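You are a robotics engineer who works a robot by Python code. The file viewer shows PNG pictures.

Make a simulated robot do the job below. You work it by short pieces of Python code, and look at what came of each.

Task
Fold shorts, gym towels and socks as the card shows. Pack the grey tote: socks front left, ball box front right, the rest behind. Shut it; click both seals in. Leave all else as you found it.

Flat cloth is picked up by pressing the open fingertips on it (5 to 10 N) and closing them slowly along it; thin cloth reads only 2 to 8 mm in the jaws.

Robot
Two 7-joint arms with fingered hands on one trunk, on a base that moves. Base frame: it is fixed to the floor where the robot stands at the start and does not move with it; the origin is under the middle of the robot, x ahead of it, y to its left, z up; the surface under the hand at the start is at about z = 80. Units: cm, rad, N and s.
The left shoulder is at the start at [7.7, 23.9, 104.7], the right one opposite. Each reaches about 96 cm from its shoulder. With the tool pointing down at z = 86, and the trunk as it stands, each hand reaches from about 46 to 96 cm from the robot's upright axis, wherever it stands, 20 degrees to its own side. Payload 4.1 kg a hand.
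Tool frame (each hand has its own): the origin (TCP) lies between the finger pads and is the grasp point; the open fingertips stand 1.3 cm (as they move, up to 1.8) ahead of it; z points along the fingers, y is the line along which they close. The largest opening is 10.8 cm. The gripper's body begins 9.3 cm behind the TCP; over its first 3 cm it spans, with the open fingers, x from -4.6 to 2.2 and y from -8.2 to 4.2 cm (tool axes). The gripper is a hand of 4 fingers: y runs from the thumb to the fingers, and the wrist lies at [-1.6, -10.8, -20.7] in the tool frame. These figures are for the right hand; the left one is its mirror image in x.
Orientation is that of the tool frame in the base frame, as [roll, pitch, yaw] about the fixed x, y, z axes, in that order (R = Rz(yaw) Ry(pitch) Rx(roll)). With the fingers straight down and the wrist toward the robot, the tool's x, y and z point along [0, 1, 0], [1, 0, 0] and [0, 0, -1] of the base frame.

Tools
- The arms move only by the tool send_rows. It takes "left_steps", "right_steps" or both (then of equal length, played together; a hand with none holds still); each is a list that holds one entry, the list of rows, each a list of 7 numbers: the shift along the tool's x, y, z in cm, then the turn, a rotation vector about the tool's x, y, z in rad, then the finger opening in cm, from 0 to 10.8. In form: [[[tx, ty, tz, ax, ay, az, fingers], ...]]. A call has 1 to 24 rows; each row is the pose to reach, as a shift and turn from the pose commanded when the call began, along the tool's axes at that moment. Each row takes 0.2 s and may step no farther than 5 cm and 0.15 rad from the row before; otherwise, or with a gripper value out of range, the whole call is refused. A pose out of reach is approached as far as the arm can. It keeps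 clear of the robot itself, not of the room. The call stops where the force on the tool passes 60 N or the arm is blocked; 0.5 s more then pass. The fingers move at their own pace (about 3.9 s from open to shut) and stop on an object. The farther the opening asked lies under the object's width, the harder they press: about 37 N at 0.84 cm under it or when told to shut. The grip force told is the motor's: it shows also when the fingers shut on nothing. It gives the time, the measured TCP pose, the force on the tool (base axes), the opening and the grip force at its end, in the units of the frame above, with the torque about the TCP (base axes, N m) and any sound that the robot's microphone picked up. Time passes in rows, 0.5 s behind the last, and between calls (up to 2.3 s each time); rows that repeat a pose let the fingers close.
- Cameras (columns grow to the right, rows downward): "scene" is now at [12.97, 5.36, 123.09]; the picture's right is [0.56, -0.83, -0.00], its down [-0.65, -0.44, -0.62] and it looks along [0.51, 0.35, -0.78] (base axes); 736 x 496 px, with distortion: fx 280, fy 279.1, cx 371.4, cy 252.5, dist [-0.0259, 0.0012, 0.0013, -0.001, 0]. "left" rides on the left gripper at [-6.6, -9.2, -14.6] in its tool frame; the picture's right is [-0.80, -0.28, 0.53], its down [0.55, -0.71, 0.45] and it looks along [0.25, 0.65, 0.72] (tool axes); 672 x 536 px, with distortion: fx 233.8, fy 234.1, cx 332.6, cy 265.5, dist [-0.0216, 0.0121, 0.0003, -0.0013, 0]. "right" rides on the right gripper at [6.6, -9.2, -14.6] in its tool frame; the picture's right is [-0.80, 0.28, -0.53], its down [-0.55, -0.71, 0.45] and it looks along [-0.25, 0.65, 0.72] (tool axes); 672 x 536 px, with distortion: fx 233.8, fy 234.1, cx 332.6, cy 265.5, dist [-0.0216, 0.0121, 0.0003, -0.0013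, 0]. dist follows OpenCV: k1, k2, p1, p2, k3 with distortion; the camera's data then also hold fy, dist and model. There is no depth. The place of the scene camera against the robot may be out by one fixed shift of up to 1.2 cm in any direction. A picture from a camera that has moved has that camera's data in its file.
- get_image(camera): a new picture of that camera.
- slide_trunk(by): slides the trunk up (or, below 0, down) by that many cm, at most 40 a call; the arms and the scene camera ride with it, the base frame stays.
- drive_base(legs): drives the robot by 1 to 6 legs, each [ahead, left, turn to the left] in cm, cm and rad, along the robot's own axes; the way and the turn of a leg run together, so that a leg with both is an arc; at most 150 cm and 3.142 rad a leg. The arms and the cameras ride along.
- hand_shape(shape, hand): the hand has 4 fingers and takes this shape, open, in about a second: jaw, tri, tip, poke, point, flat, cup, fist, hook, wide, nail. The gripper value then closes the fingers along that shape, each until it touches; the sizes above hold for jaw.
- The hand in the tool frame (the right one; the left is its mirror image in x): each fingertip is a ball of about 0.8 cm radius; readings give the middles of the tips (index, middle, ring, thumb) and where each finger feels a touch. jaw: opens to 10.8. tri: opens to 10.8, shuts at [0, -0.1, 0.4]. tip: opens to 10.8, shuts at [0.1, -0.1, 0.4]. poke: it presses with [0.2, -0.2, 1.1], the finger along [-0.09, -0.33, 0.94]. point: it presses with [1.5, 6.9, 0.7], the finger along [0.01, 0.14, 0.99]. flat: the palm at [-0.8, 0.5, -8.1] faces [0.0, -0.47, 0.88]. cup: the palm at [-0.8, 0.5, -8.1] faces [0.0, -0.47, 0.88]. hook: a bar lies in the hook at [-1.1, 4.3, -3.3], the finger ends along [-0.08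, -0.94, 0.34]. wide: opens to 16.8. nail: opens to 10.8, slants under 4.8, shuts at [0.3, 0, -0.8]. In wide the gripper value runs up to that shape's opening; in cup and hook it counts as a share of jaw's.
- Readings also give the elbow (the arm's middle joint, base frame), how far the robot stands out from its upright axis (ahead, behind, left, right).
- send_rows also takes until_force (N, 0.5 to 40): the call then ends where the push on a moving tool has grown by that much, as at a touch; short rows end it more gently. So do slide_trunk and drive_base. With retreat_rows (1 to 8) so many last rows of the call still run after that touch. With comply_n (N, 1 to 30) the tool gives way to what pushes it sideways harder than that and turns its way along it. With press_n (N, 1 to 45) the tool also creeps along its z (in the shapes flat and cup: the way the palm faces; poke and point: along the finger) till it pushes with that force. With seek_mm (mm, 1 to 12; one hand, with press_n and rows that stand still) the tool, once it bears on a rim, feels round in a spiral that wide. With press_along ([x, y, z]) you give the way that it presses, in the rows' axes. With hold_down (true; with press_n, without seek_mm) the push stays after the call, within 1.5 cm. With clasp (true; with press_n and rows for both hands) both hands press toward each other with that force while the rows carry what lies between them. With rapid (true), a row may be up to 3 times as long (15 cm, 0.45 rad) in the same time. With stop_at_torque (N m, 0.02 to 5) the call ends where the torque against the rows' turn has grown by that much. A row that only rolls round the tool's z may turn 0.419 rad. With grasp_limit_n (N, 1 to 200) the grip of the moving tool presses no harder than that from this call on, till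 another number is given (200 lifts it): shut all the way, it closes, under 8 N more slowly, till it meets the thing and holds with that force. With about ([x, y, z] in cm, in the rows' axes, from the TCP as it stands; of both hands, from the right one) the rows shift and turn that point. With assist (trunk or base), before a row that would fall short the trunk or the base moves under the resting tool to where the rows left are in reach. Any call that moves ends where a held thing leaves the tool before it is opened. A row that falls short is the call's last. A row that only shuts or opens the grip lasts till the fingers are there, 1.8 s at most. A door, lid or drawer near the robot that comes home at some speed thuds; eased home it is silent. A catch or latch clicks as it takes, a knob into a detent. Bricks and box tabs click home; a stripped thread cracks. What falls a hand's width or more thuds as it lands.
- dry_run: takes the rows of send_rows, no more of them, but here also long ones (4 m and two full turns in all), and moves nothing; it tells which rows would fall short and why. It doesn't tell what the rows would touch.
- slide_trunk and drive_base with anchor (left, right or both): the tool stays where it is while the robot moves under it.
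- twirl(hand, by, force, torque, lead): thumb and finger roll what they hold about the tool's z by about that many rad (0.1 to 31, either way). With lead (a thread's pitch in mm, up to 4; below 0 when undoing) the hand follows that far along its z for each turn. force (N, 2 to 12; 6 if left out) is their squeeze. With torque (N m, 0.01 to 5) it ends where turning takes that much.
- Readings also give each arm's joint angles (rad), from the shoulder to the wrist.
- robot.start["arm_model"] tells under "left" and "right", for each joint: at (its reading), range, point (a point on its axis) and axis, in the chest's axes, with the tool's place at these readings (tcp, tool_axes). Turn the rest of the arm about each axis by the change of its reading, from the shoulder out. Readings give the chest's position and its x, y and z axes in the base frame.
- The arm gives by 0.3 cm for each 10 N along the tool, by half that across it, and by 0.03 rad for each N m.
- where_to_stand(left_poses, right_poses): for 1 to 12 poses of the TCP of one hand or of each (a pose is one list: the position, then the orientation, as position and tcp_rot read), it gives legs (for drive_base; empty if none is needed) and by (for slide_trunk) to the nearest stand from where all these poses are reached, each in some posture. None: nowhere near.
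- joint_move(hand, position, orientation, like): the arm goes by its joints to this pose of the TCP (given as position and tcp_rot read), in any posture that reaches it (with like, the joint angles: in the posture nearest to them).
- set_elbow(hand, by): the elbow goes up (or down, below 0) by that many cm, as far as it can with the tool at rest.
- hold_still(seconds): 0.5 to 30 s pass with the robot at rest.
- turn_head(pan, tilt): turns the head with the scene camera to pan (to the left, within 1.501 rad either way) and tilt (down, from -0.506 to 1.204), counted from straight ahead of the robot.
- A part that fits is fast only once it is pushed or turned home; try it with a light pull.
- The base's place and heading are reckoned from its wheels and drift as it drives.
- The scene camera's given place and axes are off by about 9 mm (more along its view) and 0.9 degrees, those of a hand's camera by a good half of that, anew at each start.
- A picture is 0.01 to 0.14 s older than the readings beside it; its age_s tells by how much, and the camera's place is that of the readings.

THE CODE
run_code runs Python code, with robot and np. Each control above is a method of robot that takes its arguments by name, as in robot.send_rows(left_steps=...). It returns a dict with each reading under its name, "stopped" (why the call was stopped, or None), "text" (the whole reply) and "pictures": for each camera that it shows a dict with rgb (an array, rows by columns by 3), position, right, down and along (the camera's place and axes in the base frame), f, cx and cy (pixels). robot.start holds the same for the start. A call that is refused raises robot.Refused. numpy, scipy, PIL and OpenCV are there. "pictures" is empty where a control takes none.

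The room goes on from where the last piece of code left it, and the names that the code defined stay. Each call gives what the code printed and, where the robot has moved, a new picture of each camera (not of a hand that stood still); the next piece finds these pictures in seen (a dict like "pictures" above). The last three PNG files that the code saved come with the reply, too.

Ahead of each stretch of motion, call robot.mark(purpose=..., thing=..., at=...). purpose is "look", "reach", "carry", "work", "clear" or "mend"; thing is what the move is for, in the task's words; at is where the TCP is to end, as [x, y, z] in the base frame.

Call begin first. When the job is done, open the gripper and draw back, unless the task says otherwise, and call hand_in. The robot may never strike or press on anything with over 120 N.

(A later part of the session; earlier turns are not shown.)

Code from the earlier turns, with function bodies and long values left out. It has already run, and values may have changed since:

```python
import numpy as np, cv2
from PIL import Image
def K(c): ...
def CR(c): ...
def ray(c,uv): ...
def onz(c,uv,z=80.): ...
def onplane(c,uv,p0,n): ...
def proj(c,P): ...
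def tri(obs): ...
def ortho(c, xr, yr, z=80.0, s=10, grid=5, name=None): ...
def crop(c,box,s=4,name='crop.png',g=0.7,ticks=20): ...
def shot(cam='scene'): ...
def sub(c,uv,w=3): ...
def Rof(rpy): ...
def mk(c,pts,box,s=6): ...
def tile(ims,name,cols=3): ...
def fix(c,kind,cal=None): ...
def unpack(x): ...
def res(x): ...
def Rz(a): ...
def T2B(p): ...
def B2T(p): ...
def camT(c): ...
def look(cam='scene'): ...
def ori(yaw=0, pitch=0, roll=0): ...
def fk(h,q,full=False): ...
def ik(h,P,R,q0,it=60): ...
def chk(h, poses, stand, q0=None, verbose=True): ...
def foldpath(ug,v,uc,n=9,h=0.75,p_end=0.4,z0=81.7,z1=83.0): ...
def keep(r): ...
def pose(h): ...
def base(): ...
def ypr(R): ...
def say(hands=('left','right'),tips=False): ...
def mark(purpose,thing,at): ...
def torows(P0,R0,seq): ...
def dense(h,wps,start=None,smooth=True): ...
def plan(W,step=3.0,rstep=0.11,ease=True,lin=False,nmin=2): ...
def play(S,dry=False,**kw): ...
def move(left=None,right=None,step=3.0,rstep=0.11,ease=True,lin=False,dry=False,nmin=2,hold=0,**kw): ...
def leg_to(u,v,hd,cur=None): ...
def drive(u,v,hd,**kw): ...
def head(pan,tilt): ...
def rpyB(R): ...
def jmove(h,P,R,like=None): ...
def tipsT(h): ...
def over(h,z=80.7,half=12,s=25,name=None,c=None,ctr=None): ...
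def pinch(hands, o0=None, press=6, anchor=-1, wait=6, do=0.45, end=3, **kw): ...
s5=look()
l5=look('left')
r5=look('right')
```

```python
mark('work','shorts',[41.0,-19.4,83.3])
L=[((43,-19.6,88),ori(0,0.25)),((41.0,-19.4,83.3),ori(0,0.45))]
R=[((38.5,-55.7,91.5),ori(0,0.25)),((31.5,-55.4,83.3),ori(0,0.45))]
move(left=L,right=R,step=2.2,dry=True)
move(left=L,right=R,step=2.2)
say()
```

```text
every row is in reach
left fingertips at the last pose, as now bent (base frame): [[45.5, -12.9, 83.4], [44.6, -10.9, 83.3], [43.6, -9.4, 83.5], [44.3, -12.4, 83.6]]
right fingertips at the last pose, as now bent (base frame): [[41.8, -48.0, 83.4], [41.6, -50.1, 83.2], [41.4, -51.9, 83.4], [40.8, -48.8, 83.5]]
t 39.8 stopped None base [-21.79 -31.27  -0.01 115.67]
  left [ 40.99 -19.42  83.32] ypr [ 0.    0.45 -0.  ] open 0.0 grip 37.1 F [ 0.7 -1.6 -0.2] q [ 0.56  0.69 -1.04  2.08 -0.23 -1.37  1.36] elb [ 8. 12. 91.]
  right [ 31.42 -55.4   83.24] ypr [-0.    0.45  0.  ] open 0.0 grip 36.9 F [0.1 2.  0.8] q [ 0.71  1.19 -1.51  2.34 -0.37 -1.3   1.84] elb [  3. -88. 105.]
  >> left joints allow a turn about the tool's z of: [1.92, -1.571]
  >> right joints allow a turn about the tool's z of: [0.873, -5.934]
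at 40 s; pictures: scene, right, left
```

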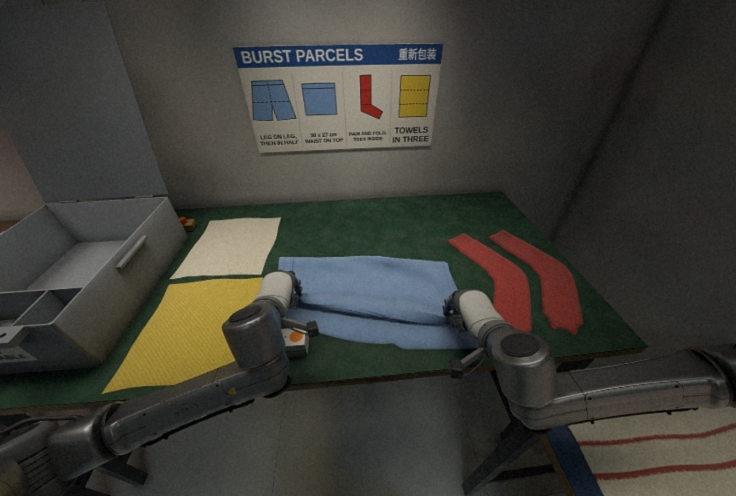

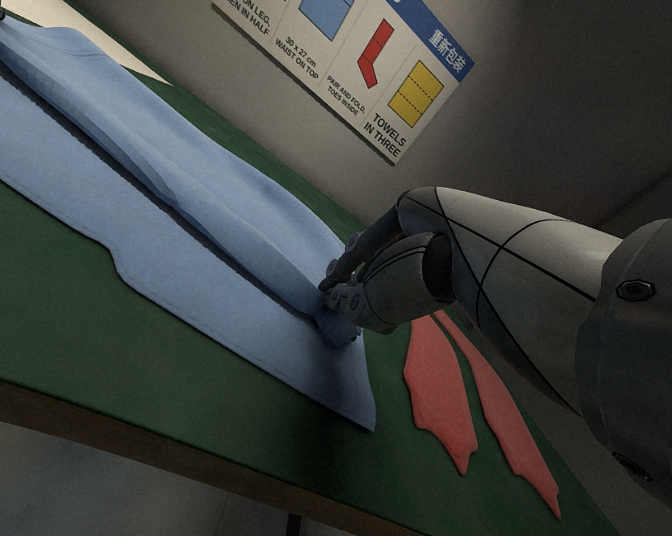

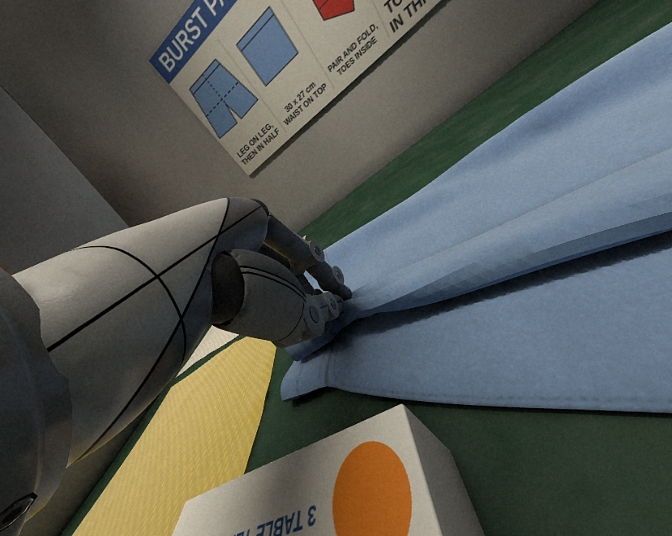

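```python
s5=look(); l5=look('left'); r5=look('right')
ortho(s5,(18,70),(-72,0),z=81.3,s=16,name='a.png')
tile([crop(l5,(240,200,480,440),s=3,name=None),crop(r5,(180,200,420,440),s=3,name=None)],'c.png',2)
```

```text
at 40 s; pictures: a.png, c.png
```

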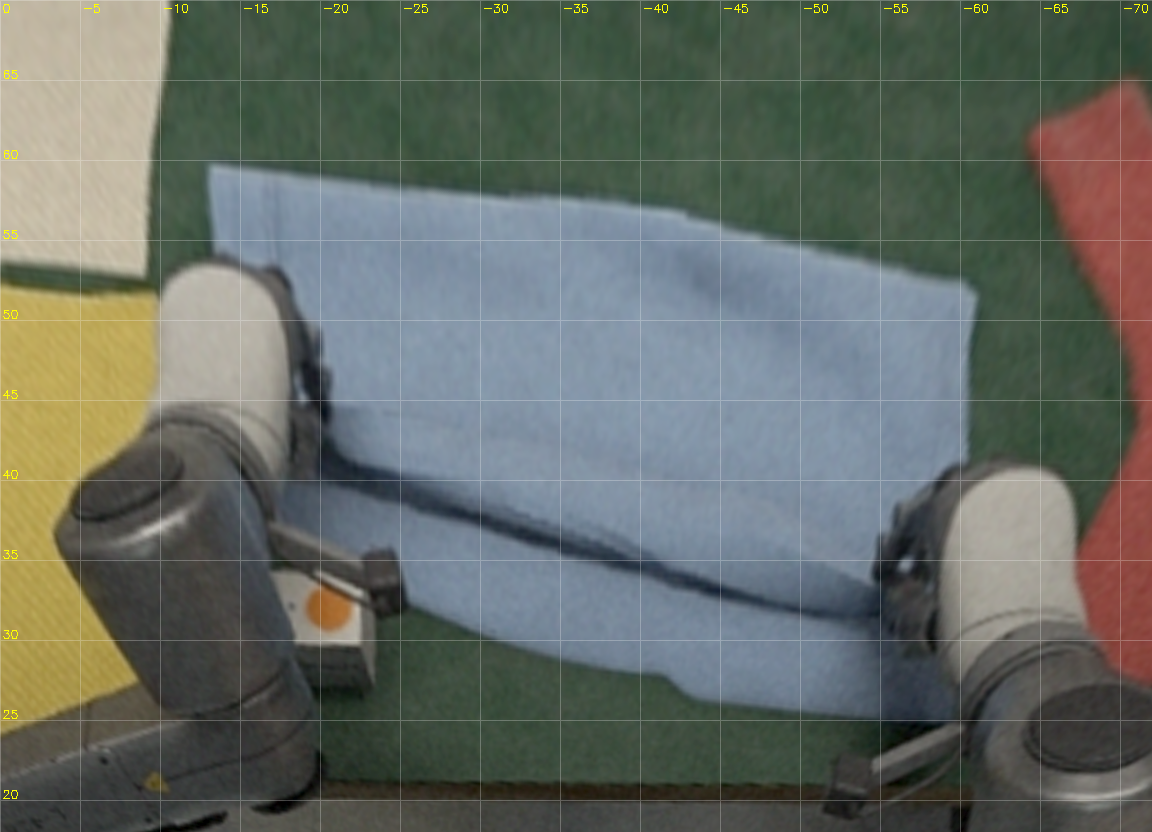

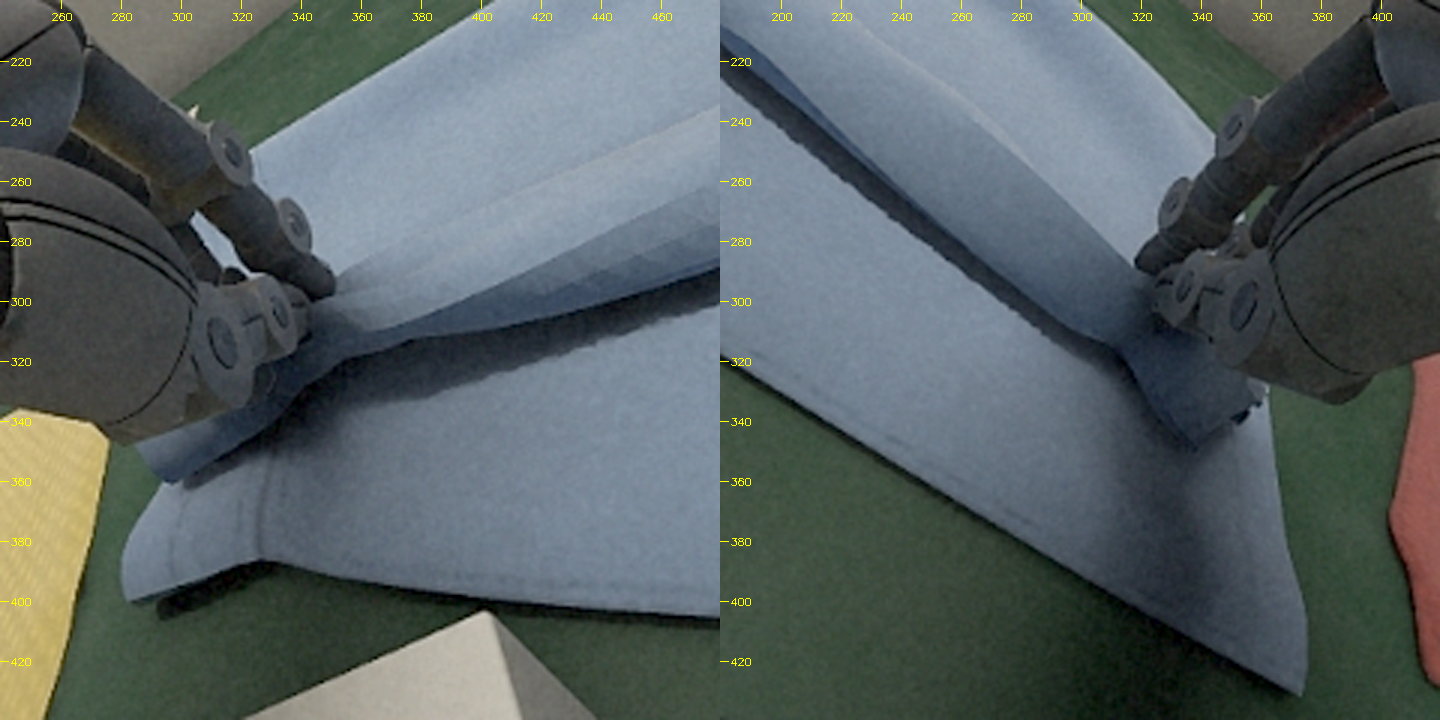

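```python
mark('clear','shorts',[38,-19.4,95])
move(left=[((39.3,-19.4,84.0),ori(0,0.25),4.5)],right=[((29.7,-55.4,84.0),ori(0,0.25),4.5)],nmin=8,ease=False)
move(left=[((37.3,-19.4,86.5),ori(0,0.1),5),((40,-15,98),ori(0,0),5)],right=[((27.5,-55.4,86.5),ori(0,0.1),5),((36,-57,98),ori(0,0),5)],step=2.5)
say()
s5=look()
ortho(s5,(18,70),(-72,0),z=81.3,s=16,name='a.png')
```

```text
t 45.4 stopped None base [-21.79 -31.27  -0.01 115.57]
  left [ 40.01 -14.88  97.97] ypr [-0.   -0.01 -0.  ] open 4.89 grip 0.0 F [-1.2 -0.5  0.4] q [ 0.9   0.84 -0.71  2.23  0.75 -1.78  1.2 ] elb [ 16.  14. 103.]
  right [ 36.08 -56.9   98.07] ypr [ 0.  0. -0.] open 4.86 grip 0.2 F [-1.9  0.1  0.5] q [ 1.98  1.34 -2.22  2.36  0.79 -0.87  1.74] elb [  7. -83. 134.]
  >> left joints allow a turn about the tool's z of: [4.189, -1.571]
  >> right joints allow a turn about the tool's z of: [2.443, -0.698]
at 45 s; pictures: scene, right, left, a.png
```

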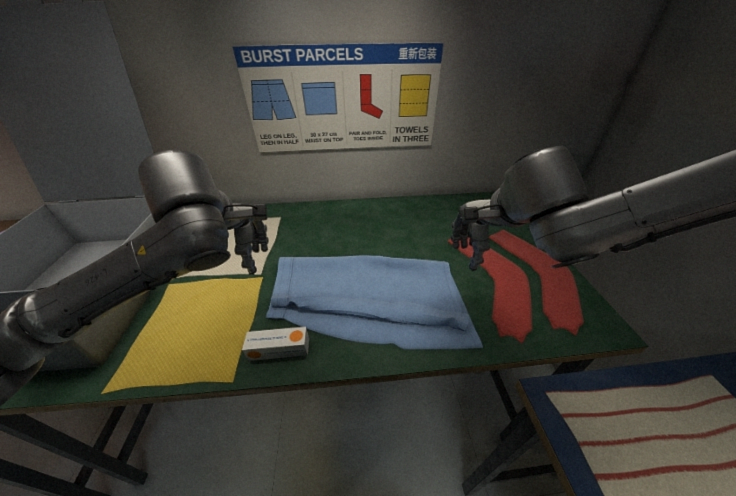

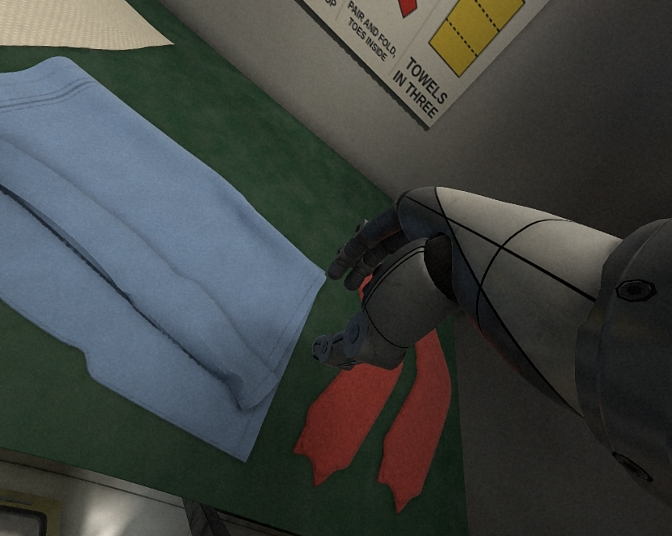

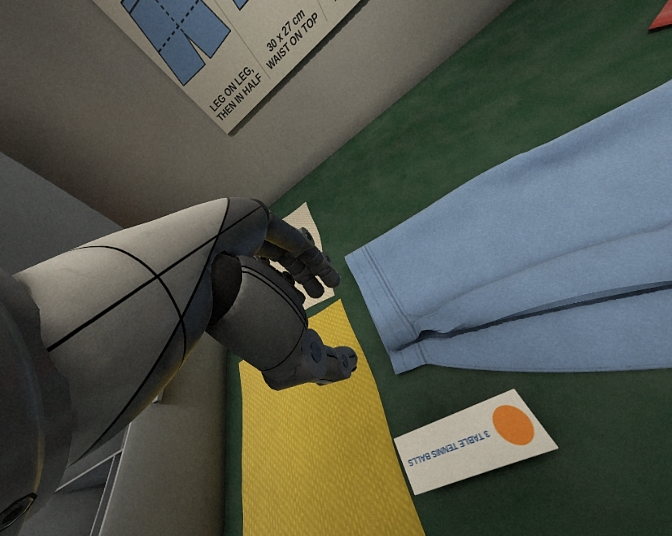

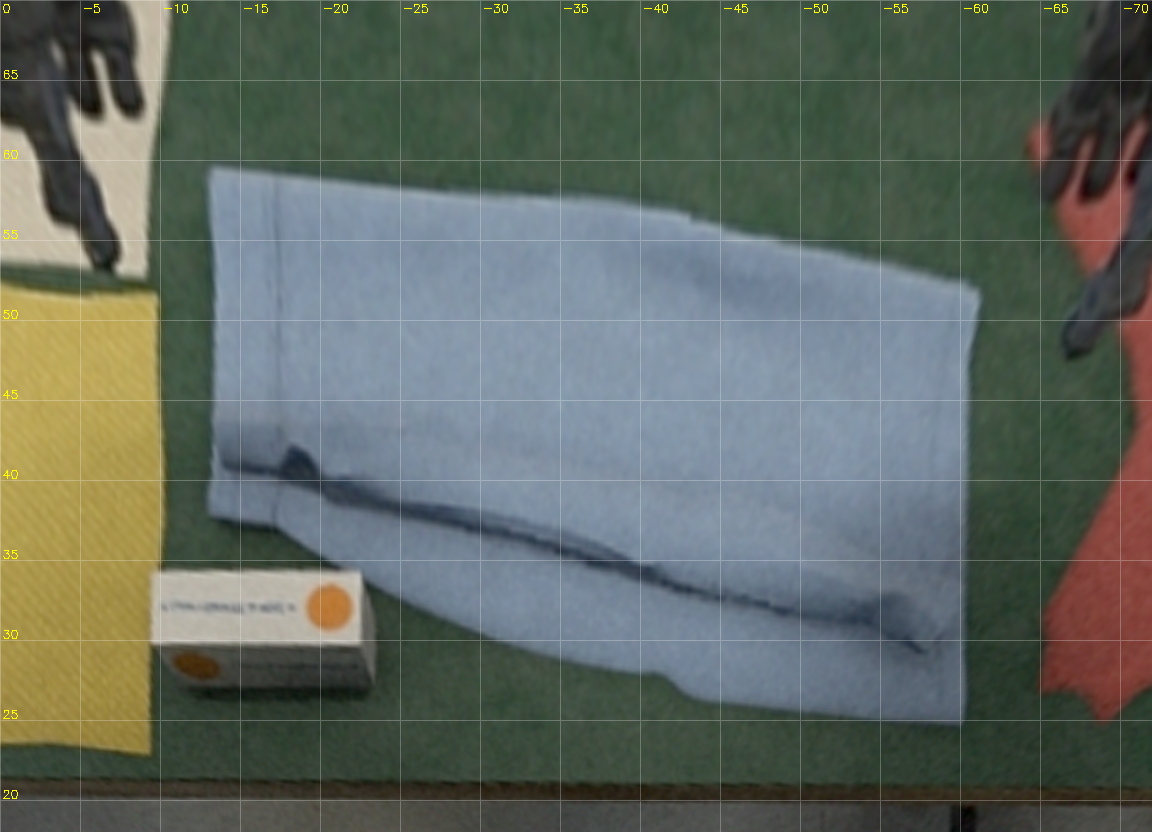

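```python
l5=look('left'); r5=look('right')
def stretch(im,lo=2,hi=99.5):
    a,b=np.percentile(im,[lo,hi]); return np.clip((im-a)/(b-a)*255,0,255).astype(np.uint8)
Image.fromarray(stretch(crop(l5,(330,140,672,420),s=4,name=None,g=1))).save('a.png')
Image.fromarray(stretch(crop(r5,(0,100,340,480),s=3,name=None,g=1))).save('b.png')
Image.fromarray(stretch(crop(s5,(255,240,495,360),s=6,name=None,g=1))).save('c.png')
```

```text
at 45 s; pictures: a.png, b.png, c.png
```

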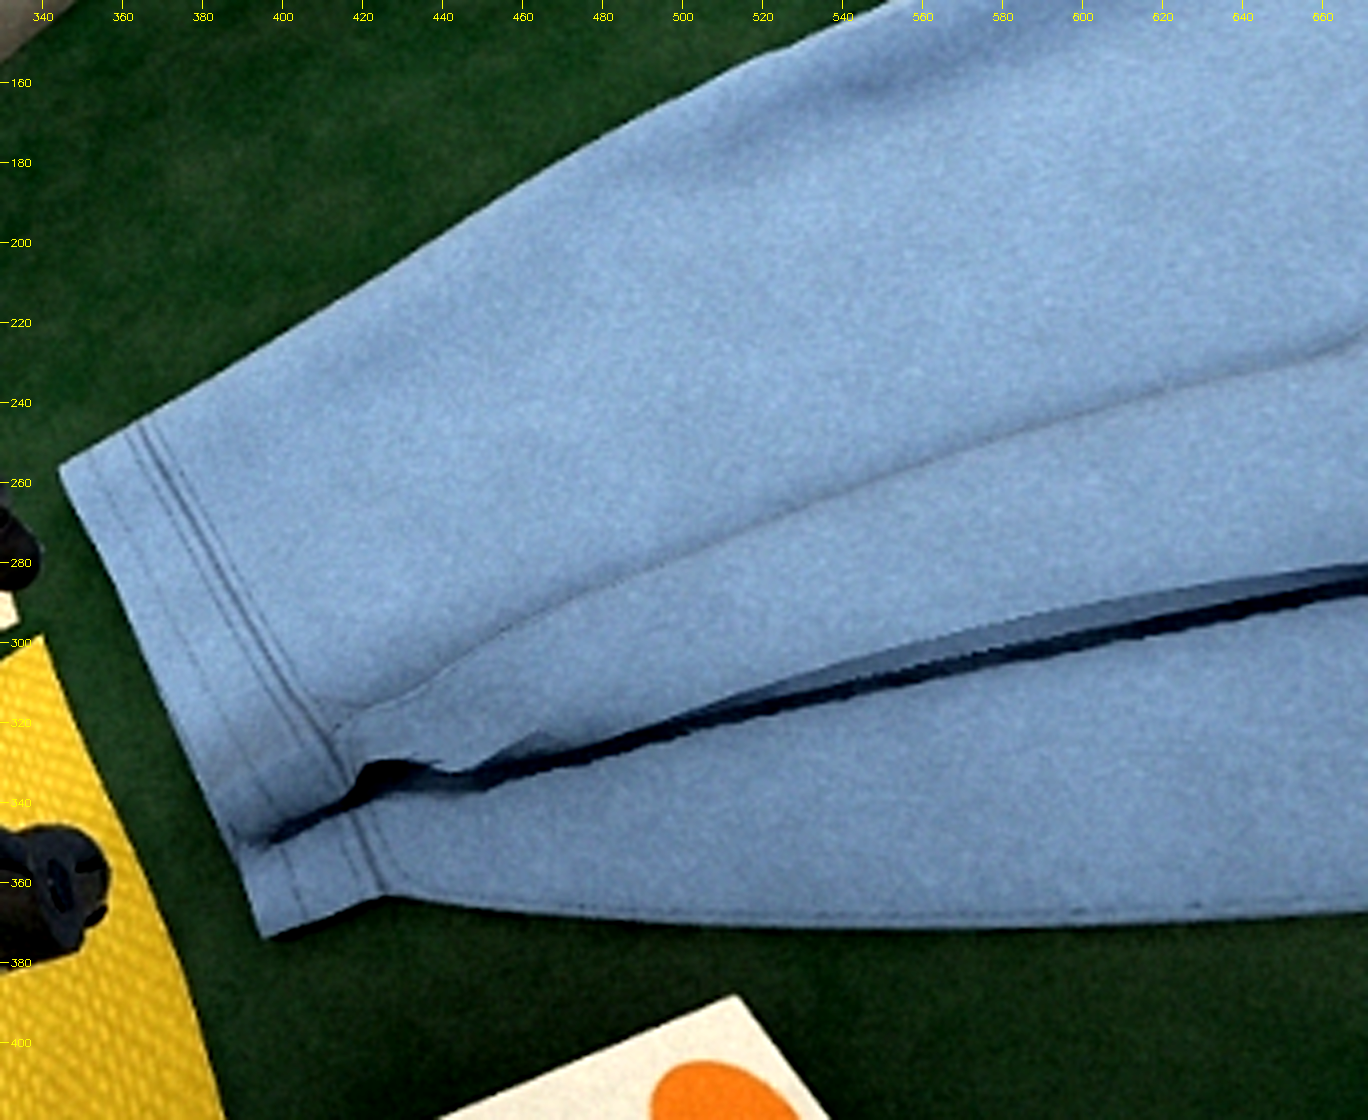

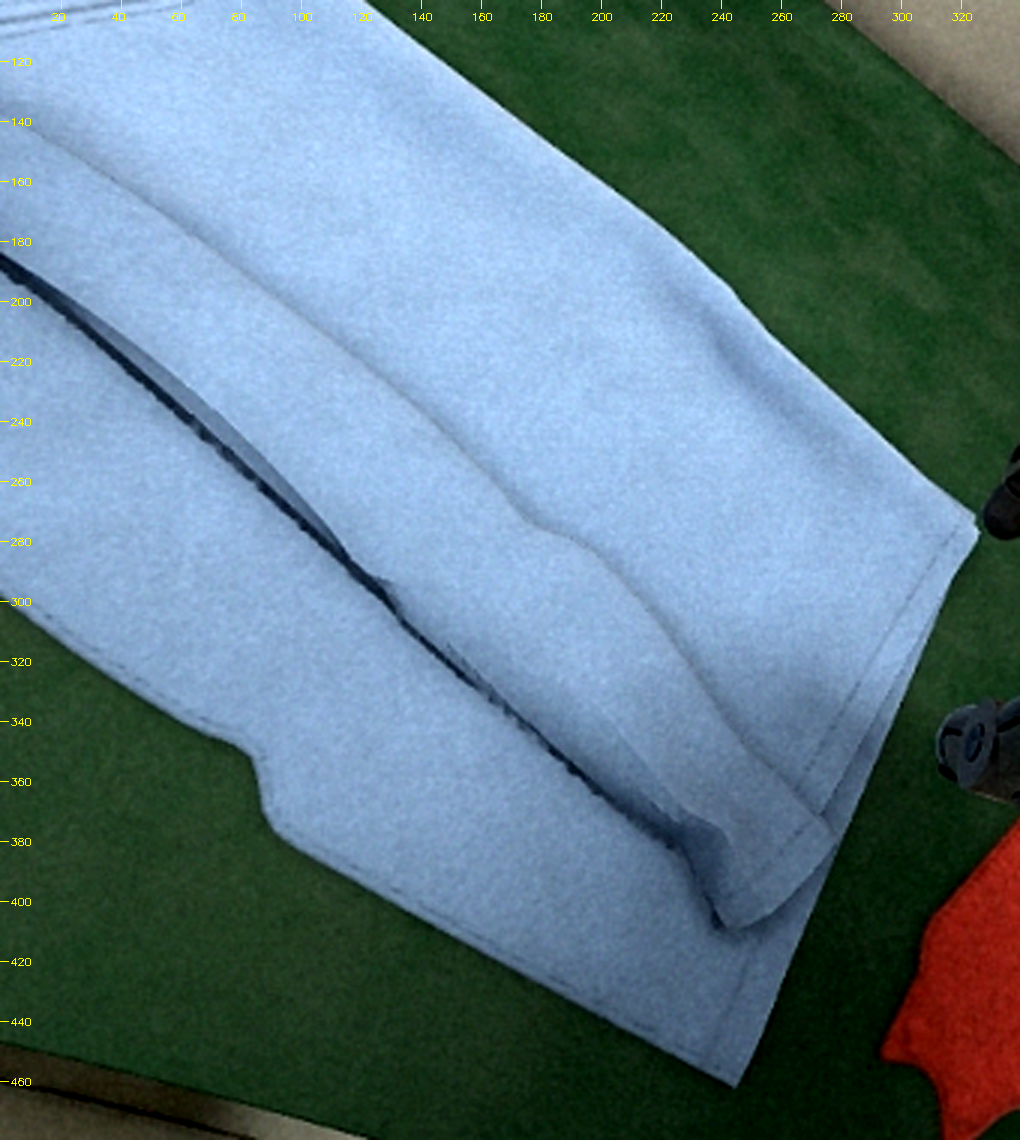

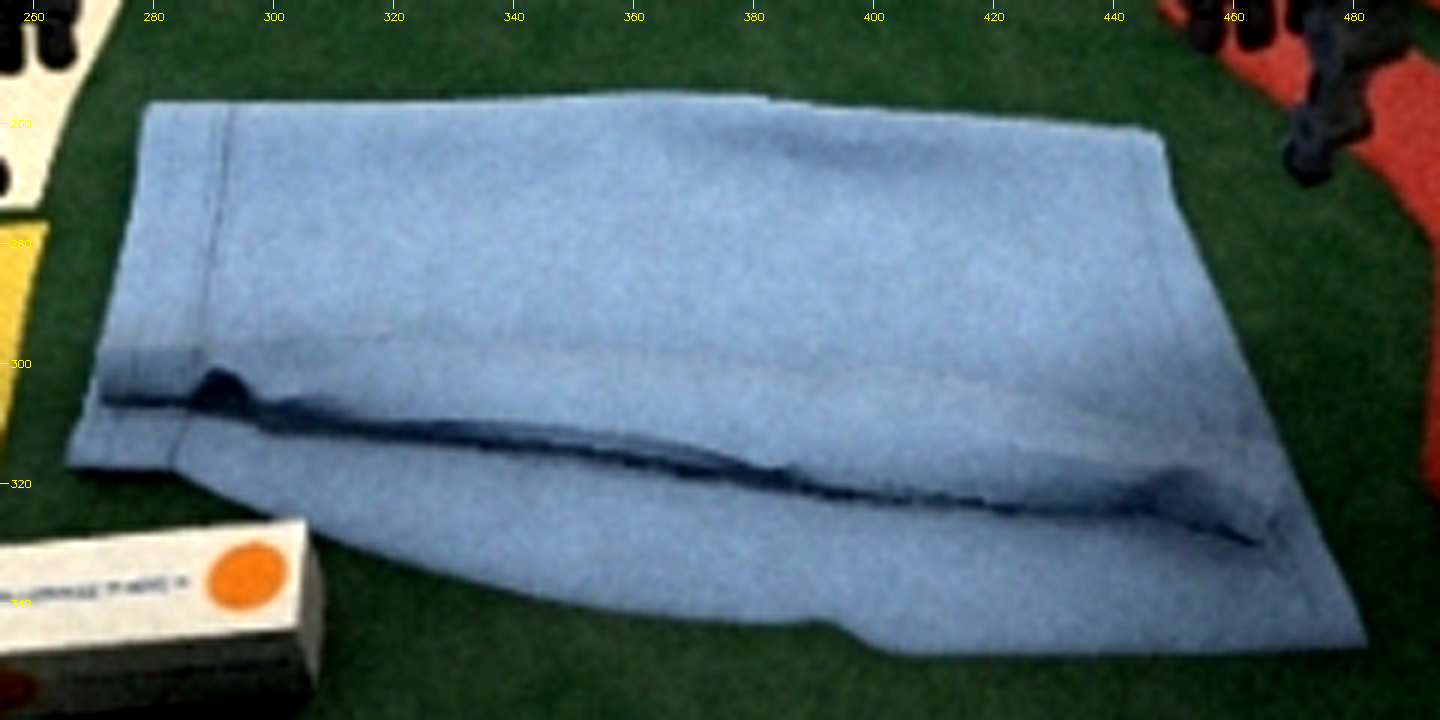

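```python
print('flap notch',tri([(r5,(180,274.5)),(l5,(664,226))]))
print('waist corner far',tri([(l5,(344,256)),(s5,(278.5,256.5))]))
print('waist corner near low',tri([(l5,(395,374)),(s5,(265.5,317))]))
print('waist top near',tri([(l5,(392,350)),(s5,(271,306))]))
print('hem far corner',tri([(r5,(325,275)),(s5,(448,262))]))
print('hem near corner low',tri([(r5,(245,462)),(s5,(482,347))]))
print('flap fold at hem',tri([(r5,(239,408)),(s5,(464,330))]))
print('lower notch',tri([(r5,(83,350)),(s5,(392,343))]))
# epipolar matching of the flap's free edge between the two hand cameras
eL=np.array([(415,320),(440,307),(470,291),(510,275),(550,259),(590,245),(630,234),(664,226)],float)
eR=np.array([(10,142),(40,160),(80,188),(120,219),(150,245),(180,274.5),(200,284),(220,309),(245,344),(262,362),(276,377)],float)
for z in (81,81.5,82,82.5):
    print(z,'L',onz(l5,eL,z)[:,:2].round(1).tolist()); print('   R',onz(r5,eR,z)[:,:2].round(1).tolist())
    print('   S',onz(s5,[(300,296),(330,295.5),(360,297),(385,299),(400,299),(420,302.5),(440,307),(465,313)],z)[:,:2].round(1).tolist())
```

```text
flap notch (array([ 39.29, -43.2 ,  80.94]), [0.003197033931502562, 0.0031970339315086503])
waist corner far (array([ 57.64, -13.7 ,  83.03]), [0.14109975596579427, 0.14109975596578833])
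waist corner near low (array([ 38.25, -12.81,  80.83]), [0.025981972378986057, 0.025981972378994054])
waist top near (array([ 40.73, -13.96,  81.72]), [0.03203103063568399, 0.03203103063568787])
hem far corner (array([ 50.51, -60.45,  82.59]), [0.20911185088462583, 0.2091118508846254])
hem near corner low (array([ 25.21, -60.48,  80.51]), [0.06904185613554992, 0.06904185613554631])
flap fold at hem (array([ 29.08, -57.34,  81.73]), [0.18481998929672713, 0.18481998929671745])
lower notch (array([ 28.66, -41.42,  80.08]), [0.006622407801892293, 0.006622407801878989])
81 L [[42.9, -18.4], [42.8, -22.0], [42.7, -26.1], [42.1, -30.7], [41.5, -34.8], [40.8, -38.3], [40.0, -41.1], [39.3, -43.2]]
   R [[43.3, -21.3], [43.1, -24.1], [42.6, -28.6], [41.7, -33.9], [40.7, -38.3], [39.3, -43.2], [39.5, -45.7], [37.9, -49.5], [35.5, -54.4], [34.5, -57.4], [33.7, -59.9]]
   S [[43.8, -20.4], [43.1, -28.0], [41.8, -35.4], [40.4, -41.6], [40.0, -45.3], [38.4, -49.9], [36.5, -54.4], [34.0, -59.8]]
81.5 L [[42.7, -18.5], [42.6, -22.0], [42.5, -26.0], [41.9, -30.5], [41.3, -34.6], [40.6, -38.0], [39.8, -40.8], [39.1, -42.8]]
   R [[43.0, -21.8], [42.9, -24.5], [42.3, -29.0], [41.4, -34.2], [40.5, -38.5], [39.1, -43.3], [39.3, -45.8], [37.7, -49.5], [35.4, -54.4], [34.4, -57.3], [33.6, -59.7]]
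   S [[43.4, -20.6], [42.7, -28.0], [41.4, -35.4], [40.0, -41.5], [39.6, -45.1], [38.0, -49.8], [36.1, -54.2], [33.7, -59.5]]
82 L [[42.6, -18.5], [42.5, -22.0], [42.4, -25.9], [41.7, -30.4], [41.2, -34.3], [40.5, -37.8], [39.7, -40.5], [39.0, -42.5]]
   R [[42.7, -22.3], [42.6, -24.9], [42.1, -29.3], [41.2, -34.4], [40.2, -38.7], [38.9, -43.4], [39.0, -45.9], [37.5, -49.6], [35.2, -54.3], [34.3, -57.2], [33.5, -59.6]]
   S [[42.9, -20.7], [42.2, -28.1], [40.9, -35.4], [39.6, -41.4], [39.2, -45.0], [37.6, -49.6], [35.7, -54.0], [33.3, -59.3]]
82.5 L [[42.4, -18.5], [42.3, -22.0], [42.2, -25.8], [41.5, -30.2], [41.0, -34.1], [40.3, -37.5], [39.6, -40.2], [38.9, -42.1]]
   R [[42.4, -22.7], [42.3, -25.4], [41.8, -29.7], [41.0, -34.7], [40.0, -38.9], [38.7, -43.6], [38.8, -46.0], [37.3, -49.6], [35.1, -54.3], [34.1, -57.1], [33.3, -59.4]]
   S [[42.5, -20.8], [41.8, -28.1], [40.5, -35.4], [39.2, -41.3], [38.8, -44.9], [37.2, -49.5], [35.3, -53.8], [32.9, -59.0]]
at 45 s; pictures: none, as the robot has not moved
```

```python
L=[((44,-27,89),ori(),0),((45,-30.5,84),ori(),0),((44,-30.5,82.15),ori(),0)]
R=[((39,-53,89),ori(),0),((40,-52,84),ori(),0),((39,-52,82.15),ori(),0)]
move(left=L+[((28,-30.5,82.15),)],right=R+[((23,-52,82.15),)],dry=True)
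mark('mend','shorts',[44,-30.5,82.15])
move(left=L,right=R,step=2.5)
say(tips=True)
mark('mend','shorts',[37,-30.5,82.15])
move(left=[((37.5,-30.5,82.15),ori())],right=[((32.5,-52,82.15),ori())],step=1.0)
say()
```

```text
every row is in reach
left fingertips at the last pose, as now bent (base frame): [[36.3, -25.6, 81.6], [36.0, -23.9, 81.7], [35.7, -22.1, 82.1], [29.6, -25.6, 81.8]]
right fingertips at the last pose, as now bent (base frame): [[34.6, -45.9, 81.7], [34.9, -47.8, 81.7], [35.2, -49.6, 82.1], [28.3, -48.2, 81.8]]
t 48.2 stopped None base [-21.79 -31.27  -0.01 115.63]
  left [ 44.06 -30.63  82.2 ] ypr [0. 0. 0.] open 0.0 grip 7.2 F [-0.6 -0.9  0.1] q [ 0.9   0.45 -1.06  1.8   0.38 -1.57  1.31] elb [18.  1. 96.]
    tips [[-1.04, 0.4, 0.51], [1.06, -0.11, 0.22], [2.64, 0.41, -0.01], [-0.22, -0.19, 0.05]]
  right [ 38.89 -52.08  82.08] ypr [-0. -0. -0.] open 0.0 grip 21.3 F [ 0.7 -0.6  0. ] q [ 1.57  1.04 -2.15  2.13  0.42 -0.91  2.02] elb [ 17. -79. 123.]
    tips [[0.87, 0.46, 0.51], [-1.02, 0.14, 0.45], [-2.8, 0.36, 0.01], [0.28, -0.47, 0.2]]
  >> left joints allow a turn about the tool's z of: [4.014, -0.698]
  >> right joints allow a turn about the tool's z of: [1.396, -4.712]
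t 50.5 stopped None base [-21.79 -31.27  -0.01 115.63]
  left [ 37.56 -30.45  82.12] ypr [ 0.  0. -0.] open 0.0 grip 36.5 F [-0.2 -0.7 -0.7] q [ 0.83  0.47 -1.1   2.    0.32 -1.7   1.39] elb [16.  3. 94.]
  right [ 32.51 -52.01  82.18] ypr [ 0. -0. -0.] open 0.0 grip 36.8 F [0.7 0.8 0.4] q [ 1.53  1.1  -2.16  2.31  0.31 -1.05  2.09] elb [ 15. -81. 122.]
  >> left joints allow a turn about the tool's z of: [4.363, -0.524]
  >> right joints allow a turn about the tool's z of: [1.396, -6.283]
at 51 s; pictures: scene, right, left
```

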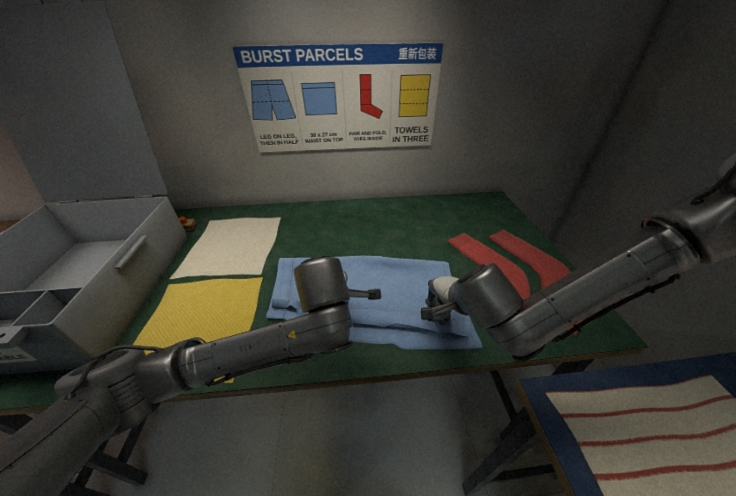

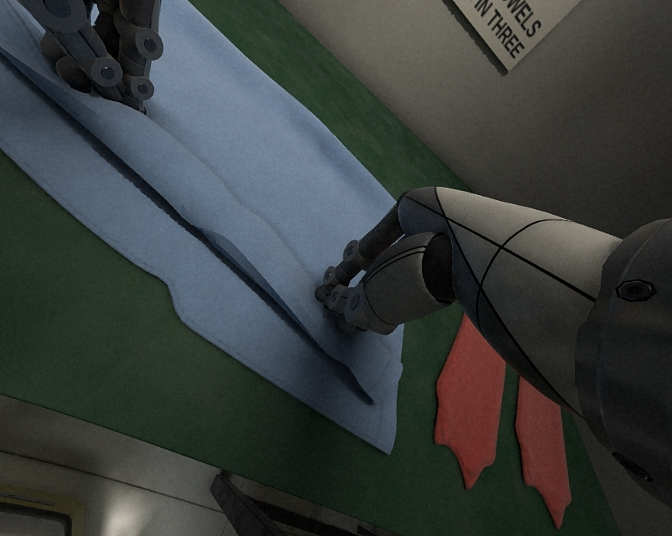

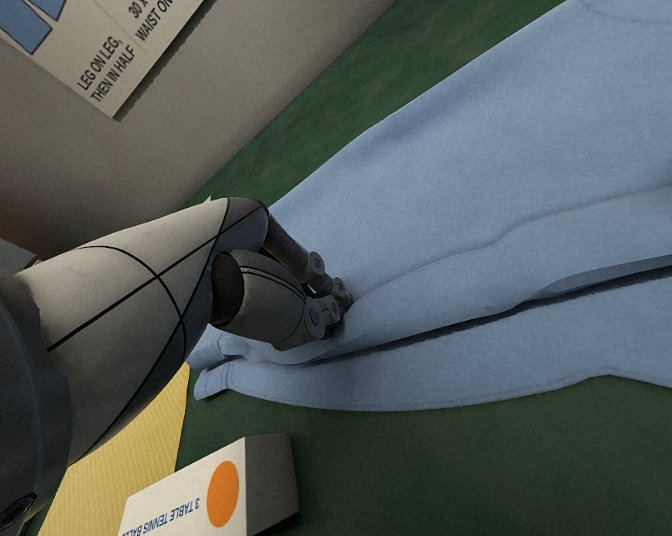

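```python
mark('mend','shorts',[27.5,-31,82.15])
move(left=[((27.5,-31,82.15),ori())],right=[((23,-52,82.15),ori())],step=1.0)
say()
```

```text
STOPPED stopped in row 13 (right hand): the arm was blocked (forearm on something outside); the commanded pose is now the measured one
t 54.7 stopped stopped in row 13 (right hand): the arm was blocked (forearm on something outside); the commanded pose is now the measured one base [-21.81 -31.25  -0.01 115.64]
  left [ 28.07 -30.92  82.2 ] ypr [-0.  0. -0.] open 0.0 grip 2.8 F [-0.7 -0.5  0.5] q [ 0.74  0.44 -1.18  2.23  0.21 -1.9   1.49] elb [14.  2. 91.]
  right [ 23.95 -52.16  82.63] ypr [0. 0. 0.] open 0.0 grip 3.2 F [0.3 1.  0.5] q [ 0.25  0.71 -0.72  2.52  0.18 -1.75  1.03] elb [ -4. -79.  87.]
  >> left joints allow a turn about the tool's z of: [4.887, -0.175]
  >> right joints allow a turn about the tool's z of: [0.349, -4.887]
  >> the right forearm leant on something, up to 57 N
  >> hardest press of base, trunk or arm so far: 31 N
  >> stops so far: 1
  >> stopped in row 13 (right hand): the arm was blocked (forearm on something outside); the commanded pose is now the measured one
at 55 s; hardest press of base, trunk or arm so far: 31 N; pictures: scene, right, left
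```

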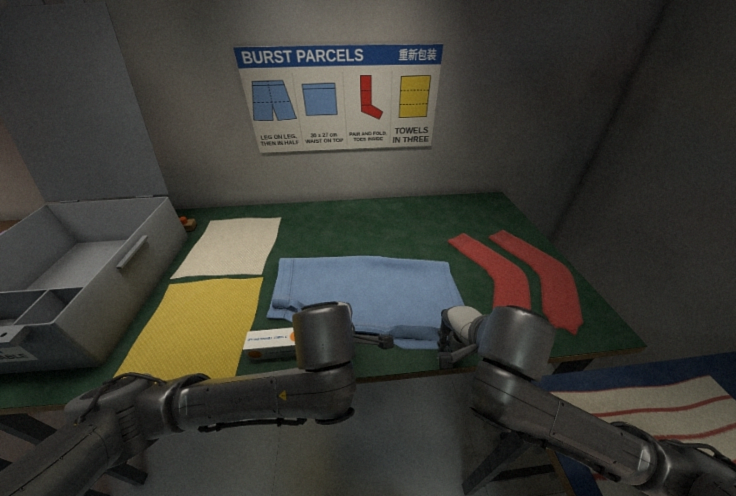

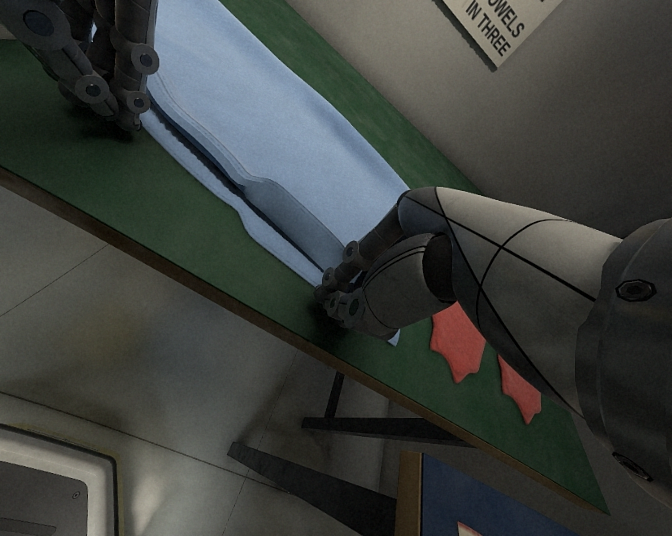

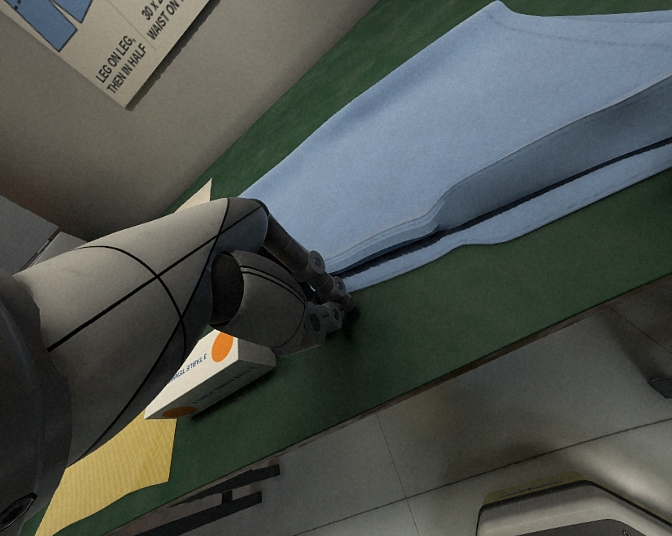

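```python
mark('clear','shorts',[24,-52,96.6])
keep(robot.slide_trunk(by=14))
say()
s6=look(); l6=look('left'); r6=look('right')
tile([ortho(c,(18,66),(-68,-4),z=81,s=11) for c in (s6,l6,r6)],'a.png',2)
```

```text
t 57.0 stopped None base [-21.79 -31.27  -0.01 129.78]
  left [ 28.21 -30.98  96.12] ypr [-0.  0. -0.] open 0.0 grip 3.0 F [ 0.2 -1.4 -1. ] q [ 0.74  0.45 -1.19  2.23  0.21 -1.9   1.49] elb [ 14.   2. 105.]
  right [ 24.1  -52.25  96.52] ypr [0.   0.   0.01] open 0.39 grip 0.1 F [0.3 1.4 0.7] q [ 0.25  0.7  -0.72  2.51  0.17 -1.75  1.03] elb [ -4. -79. 101.]
  >> the right forearm leant on something, up to 12 N
  >> hardest press of base, trunk or arm so far: 31 N
  >> stops so far: 1
at 57 s; hardest press of base, trunk or arm so far: 31 N; pictures: scene, right, left, a.png
```

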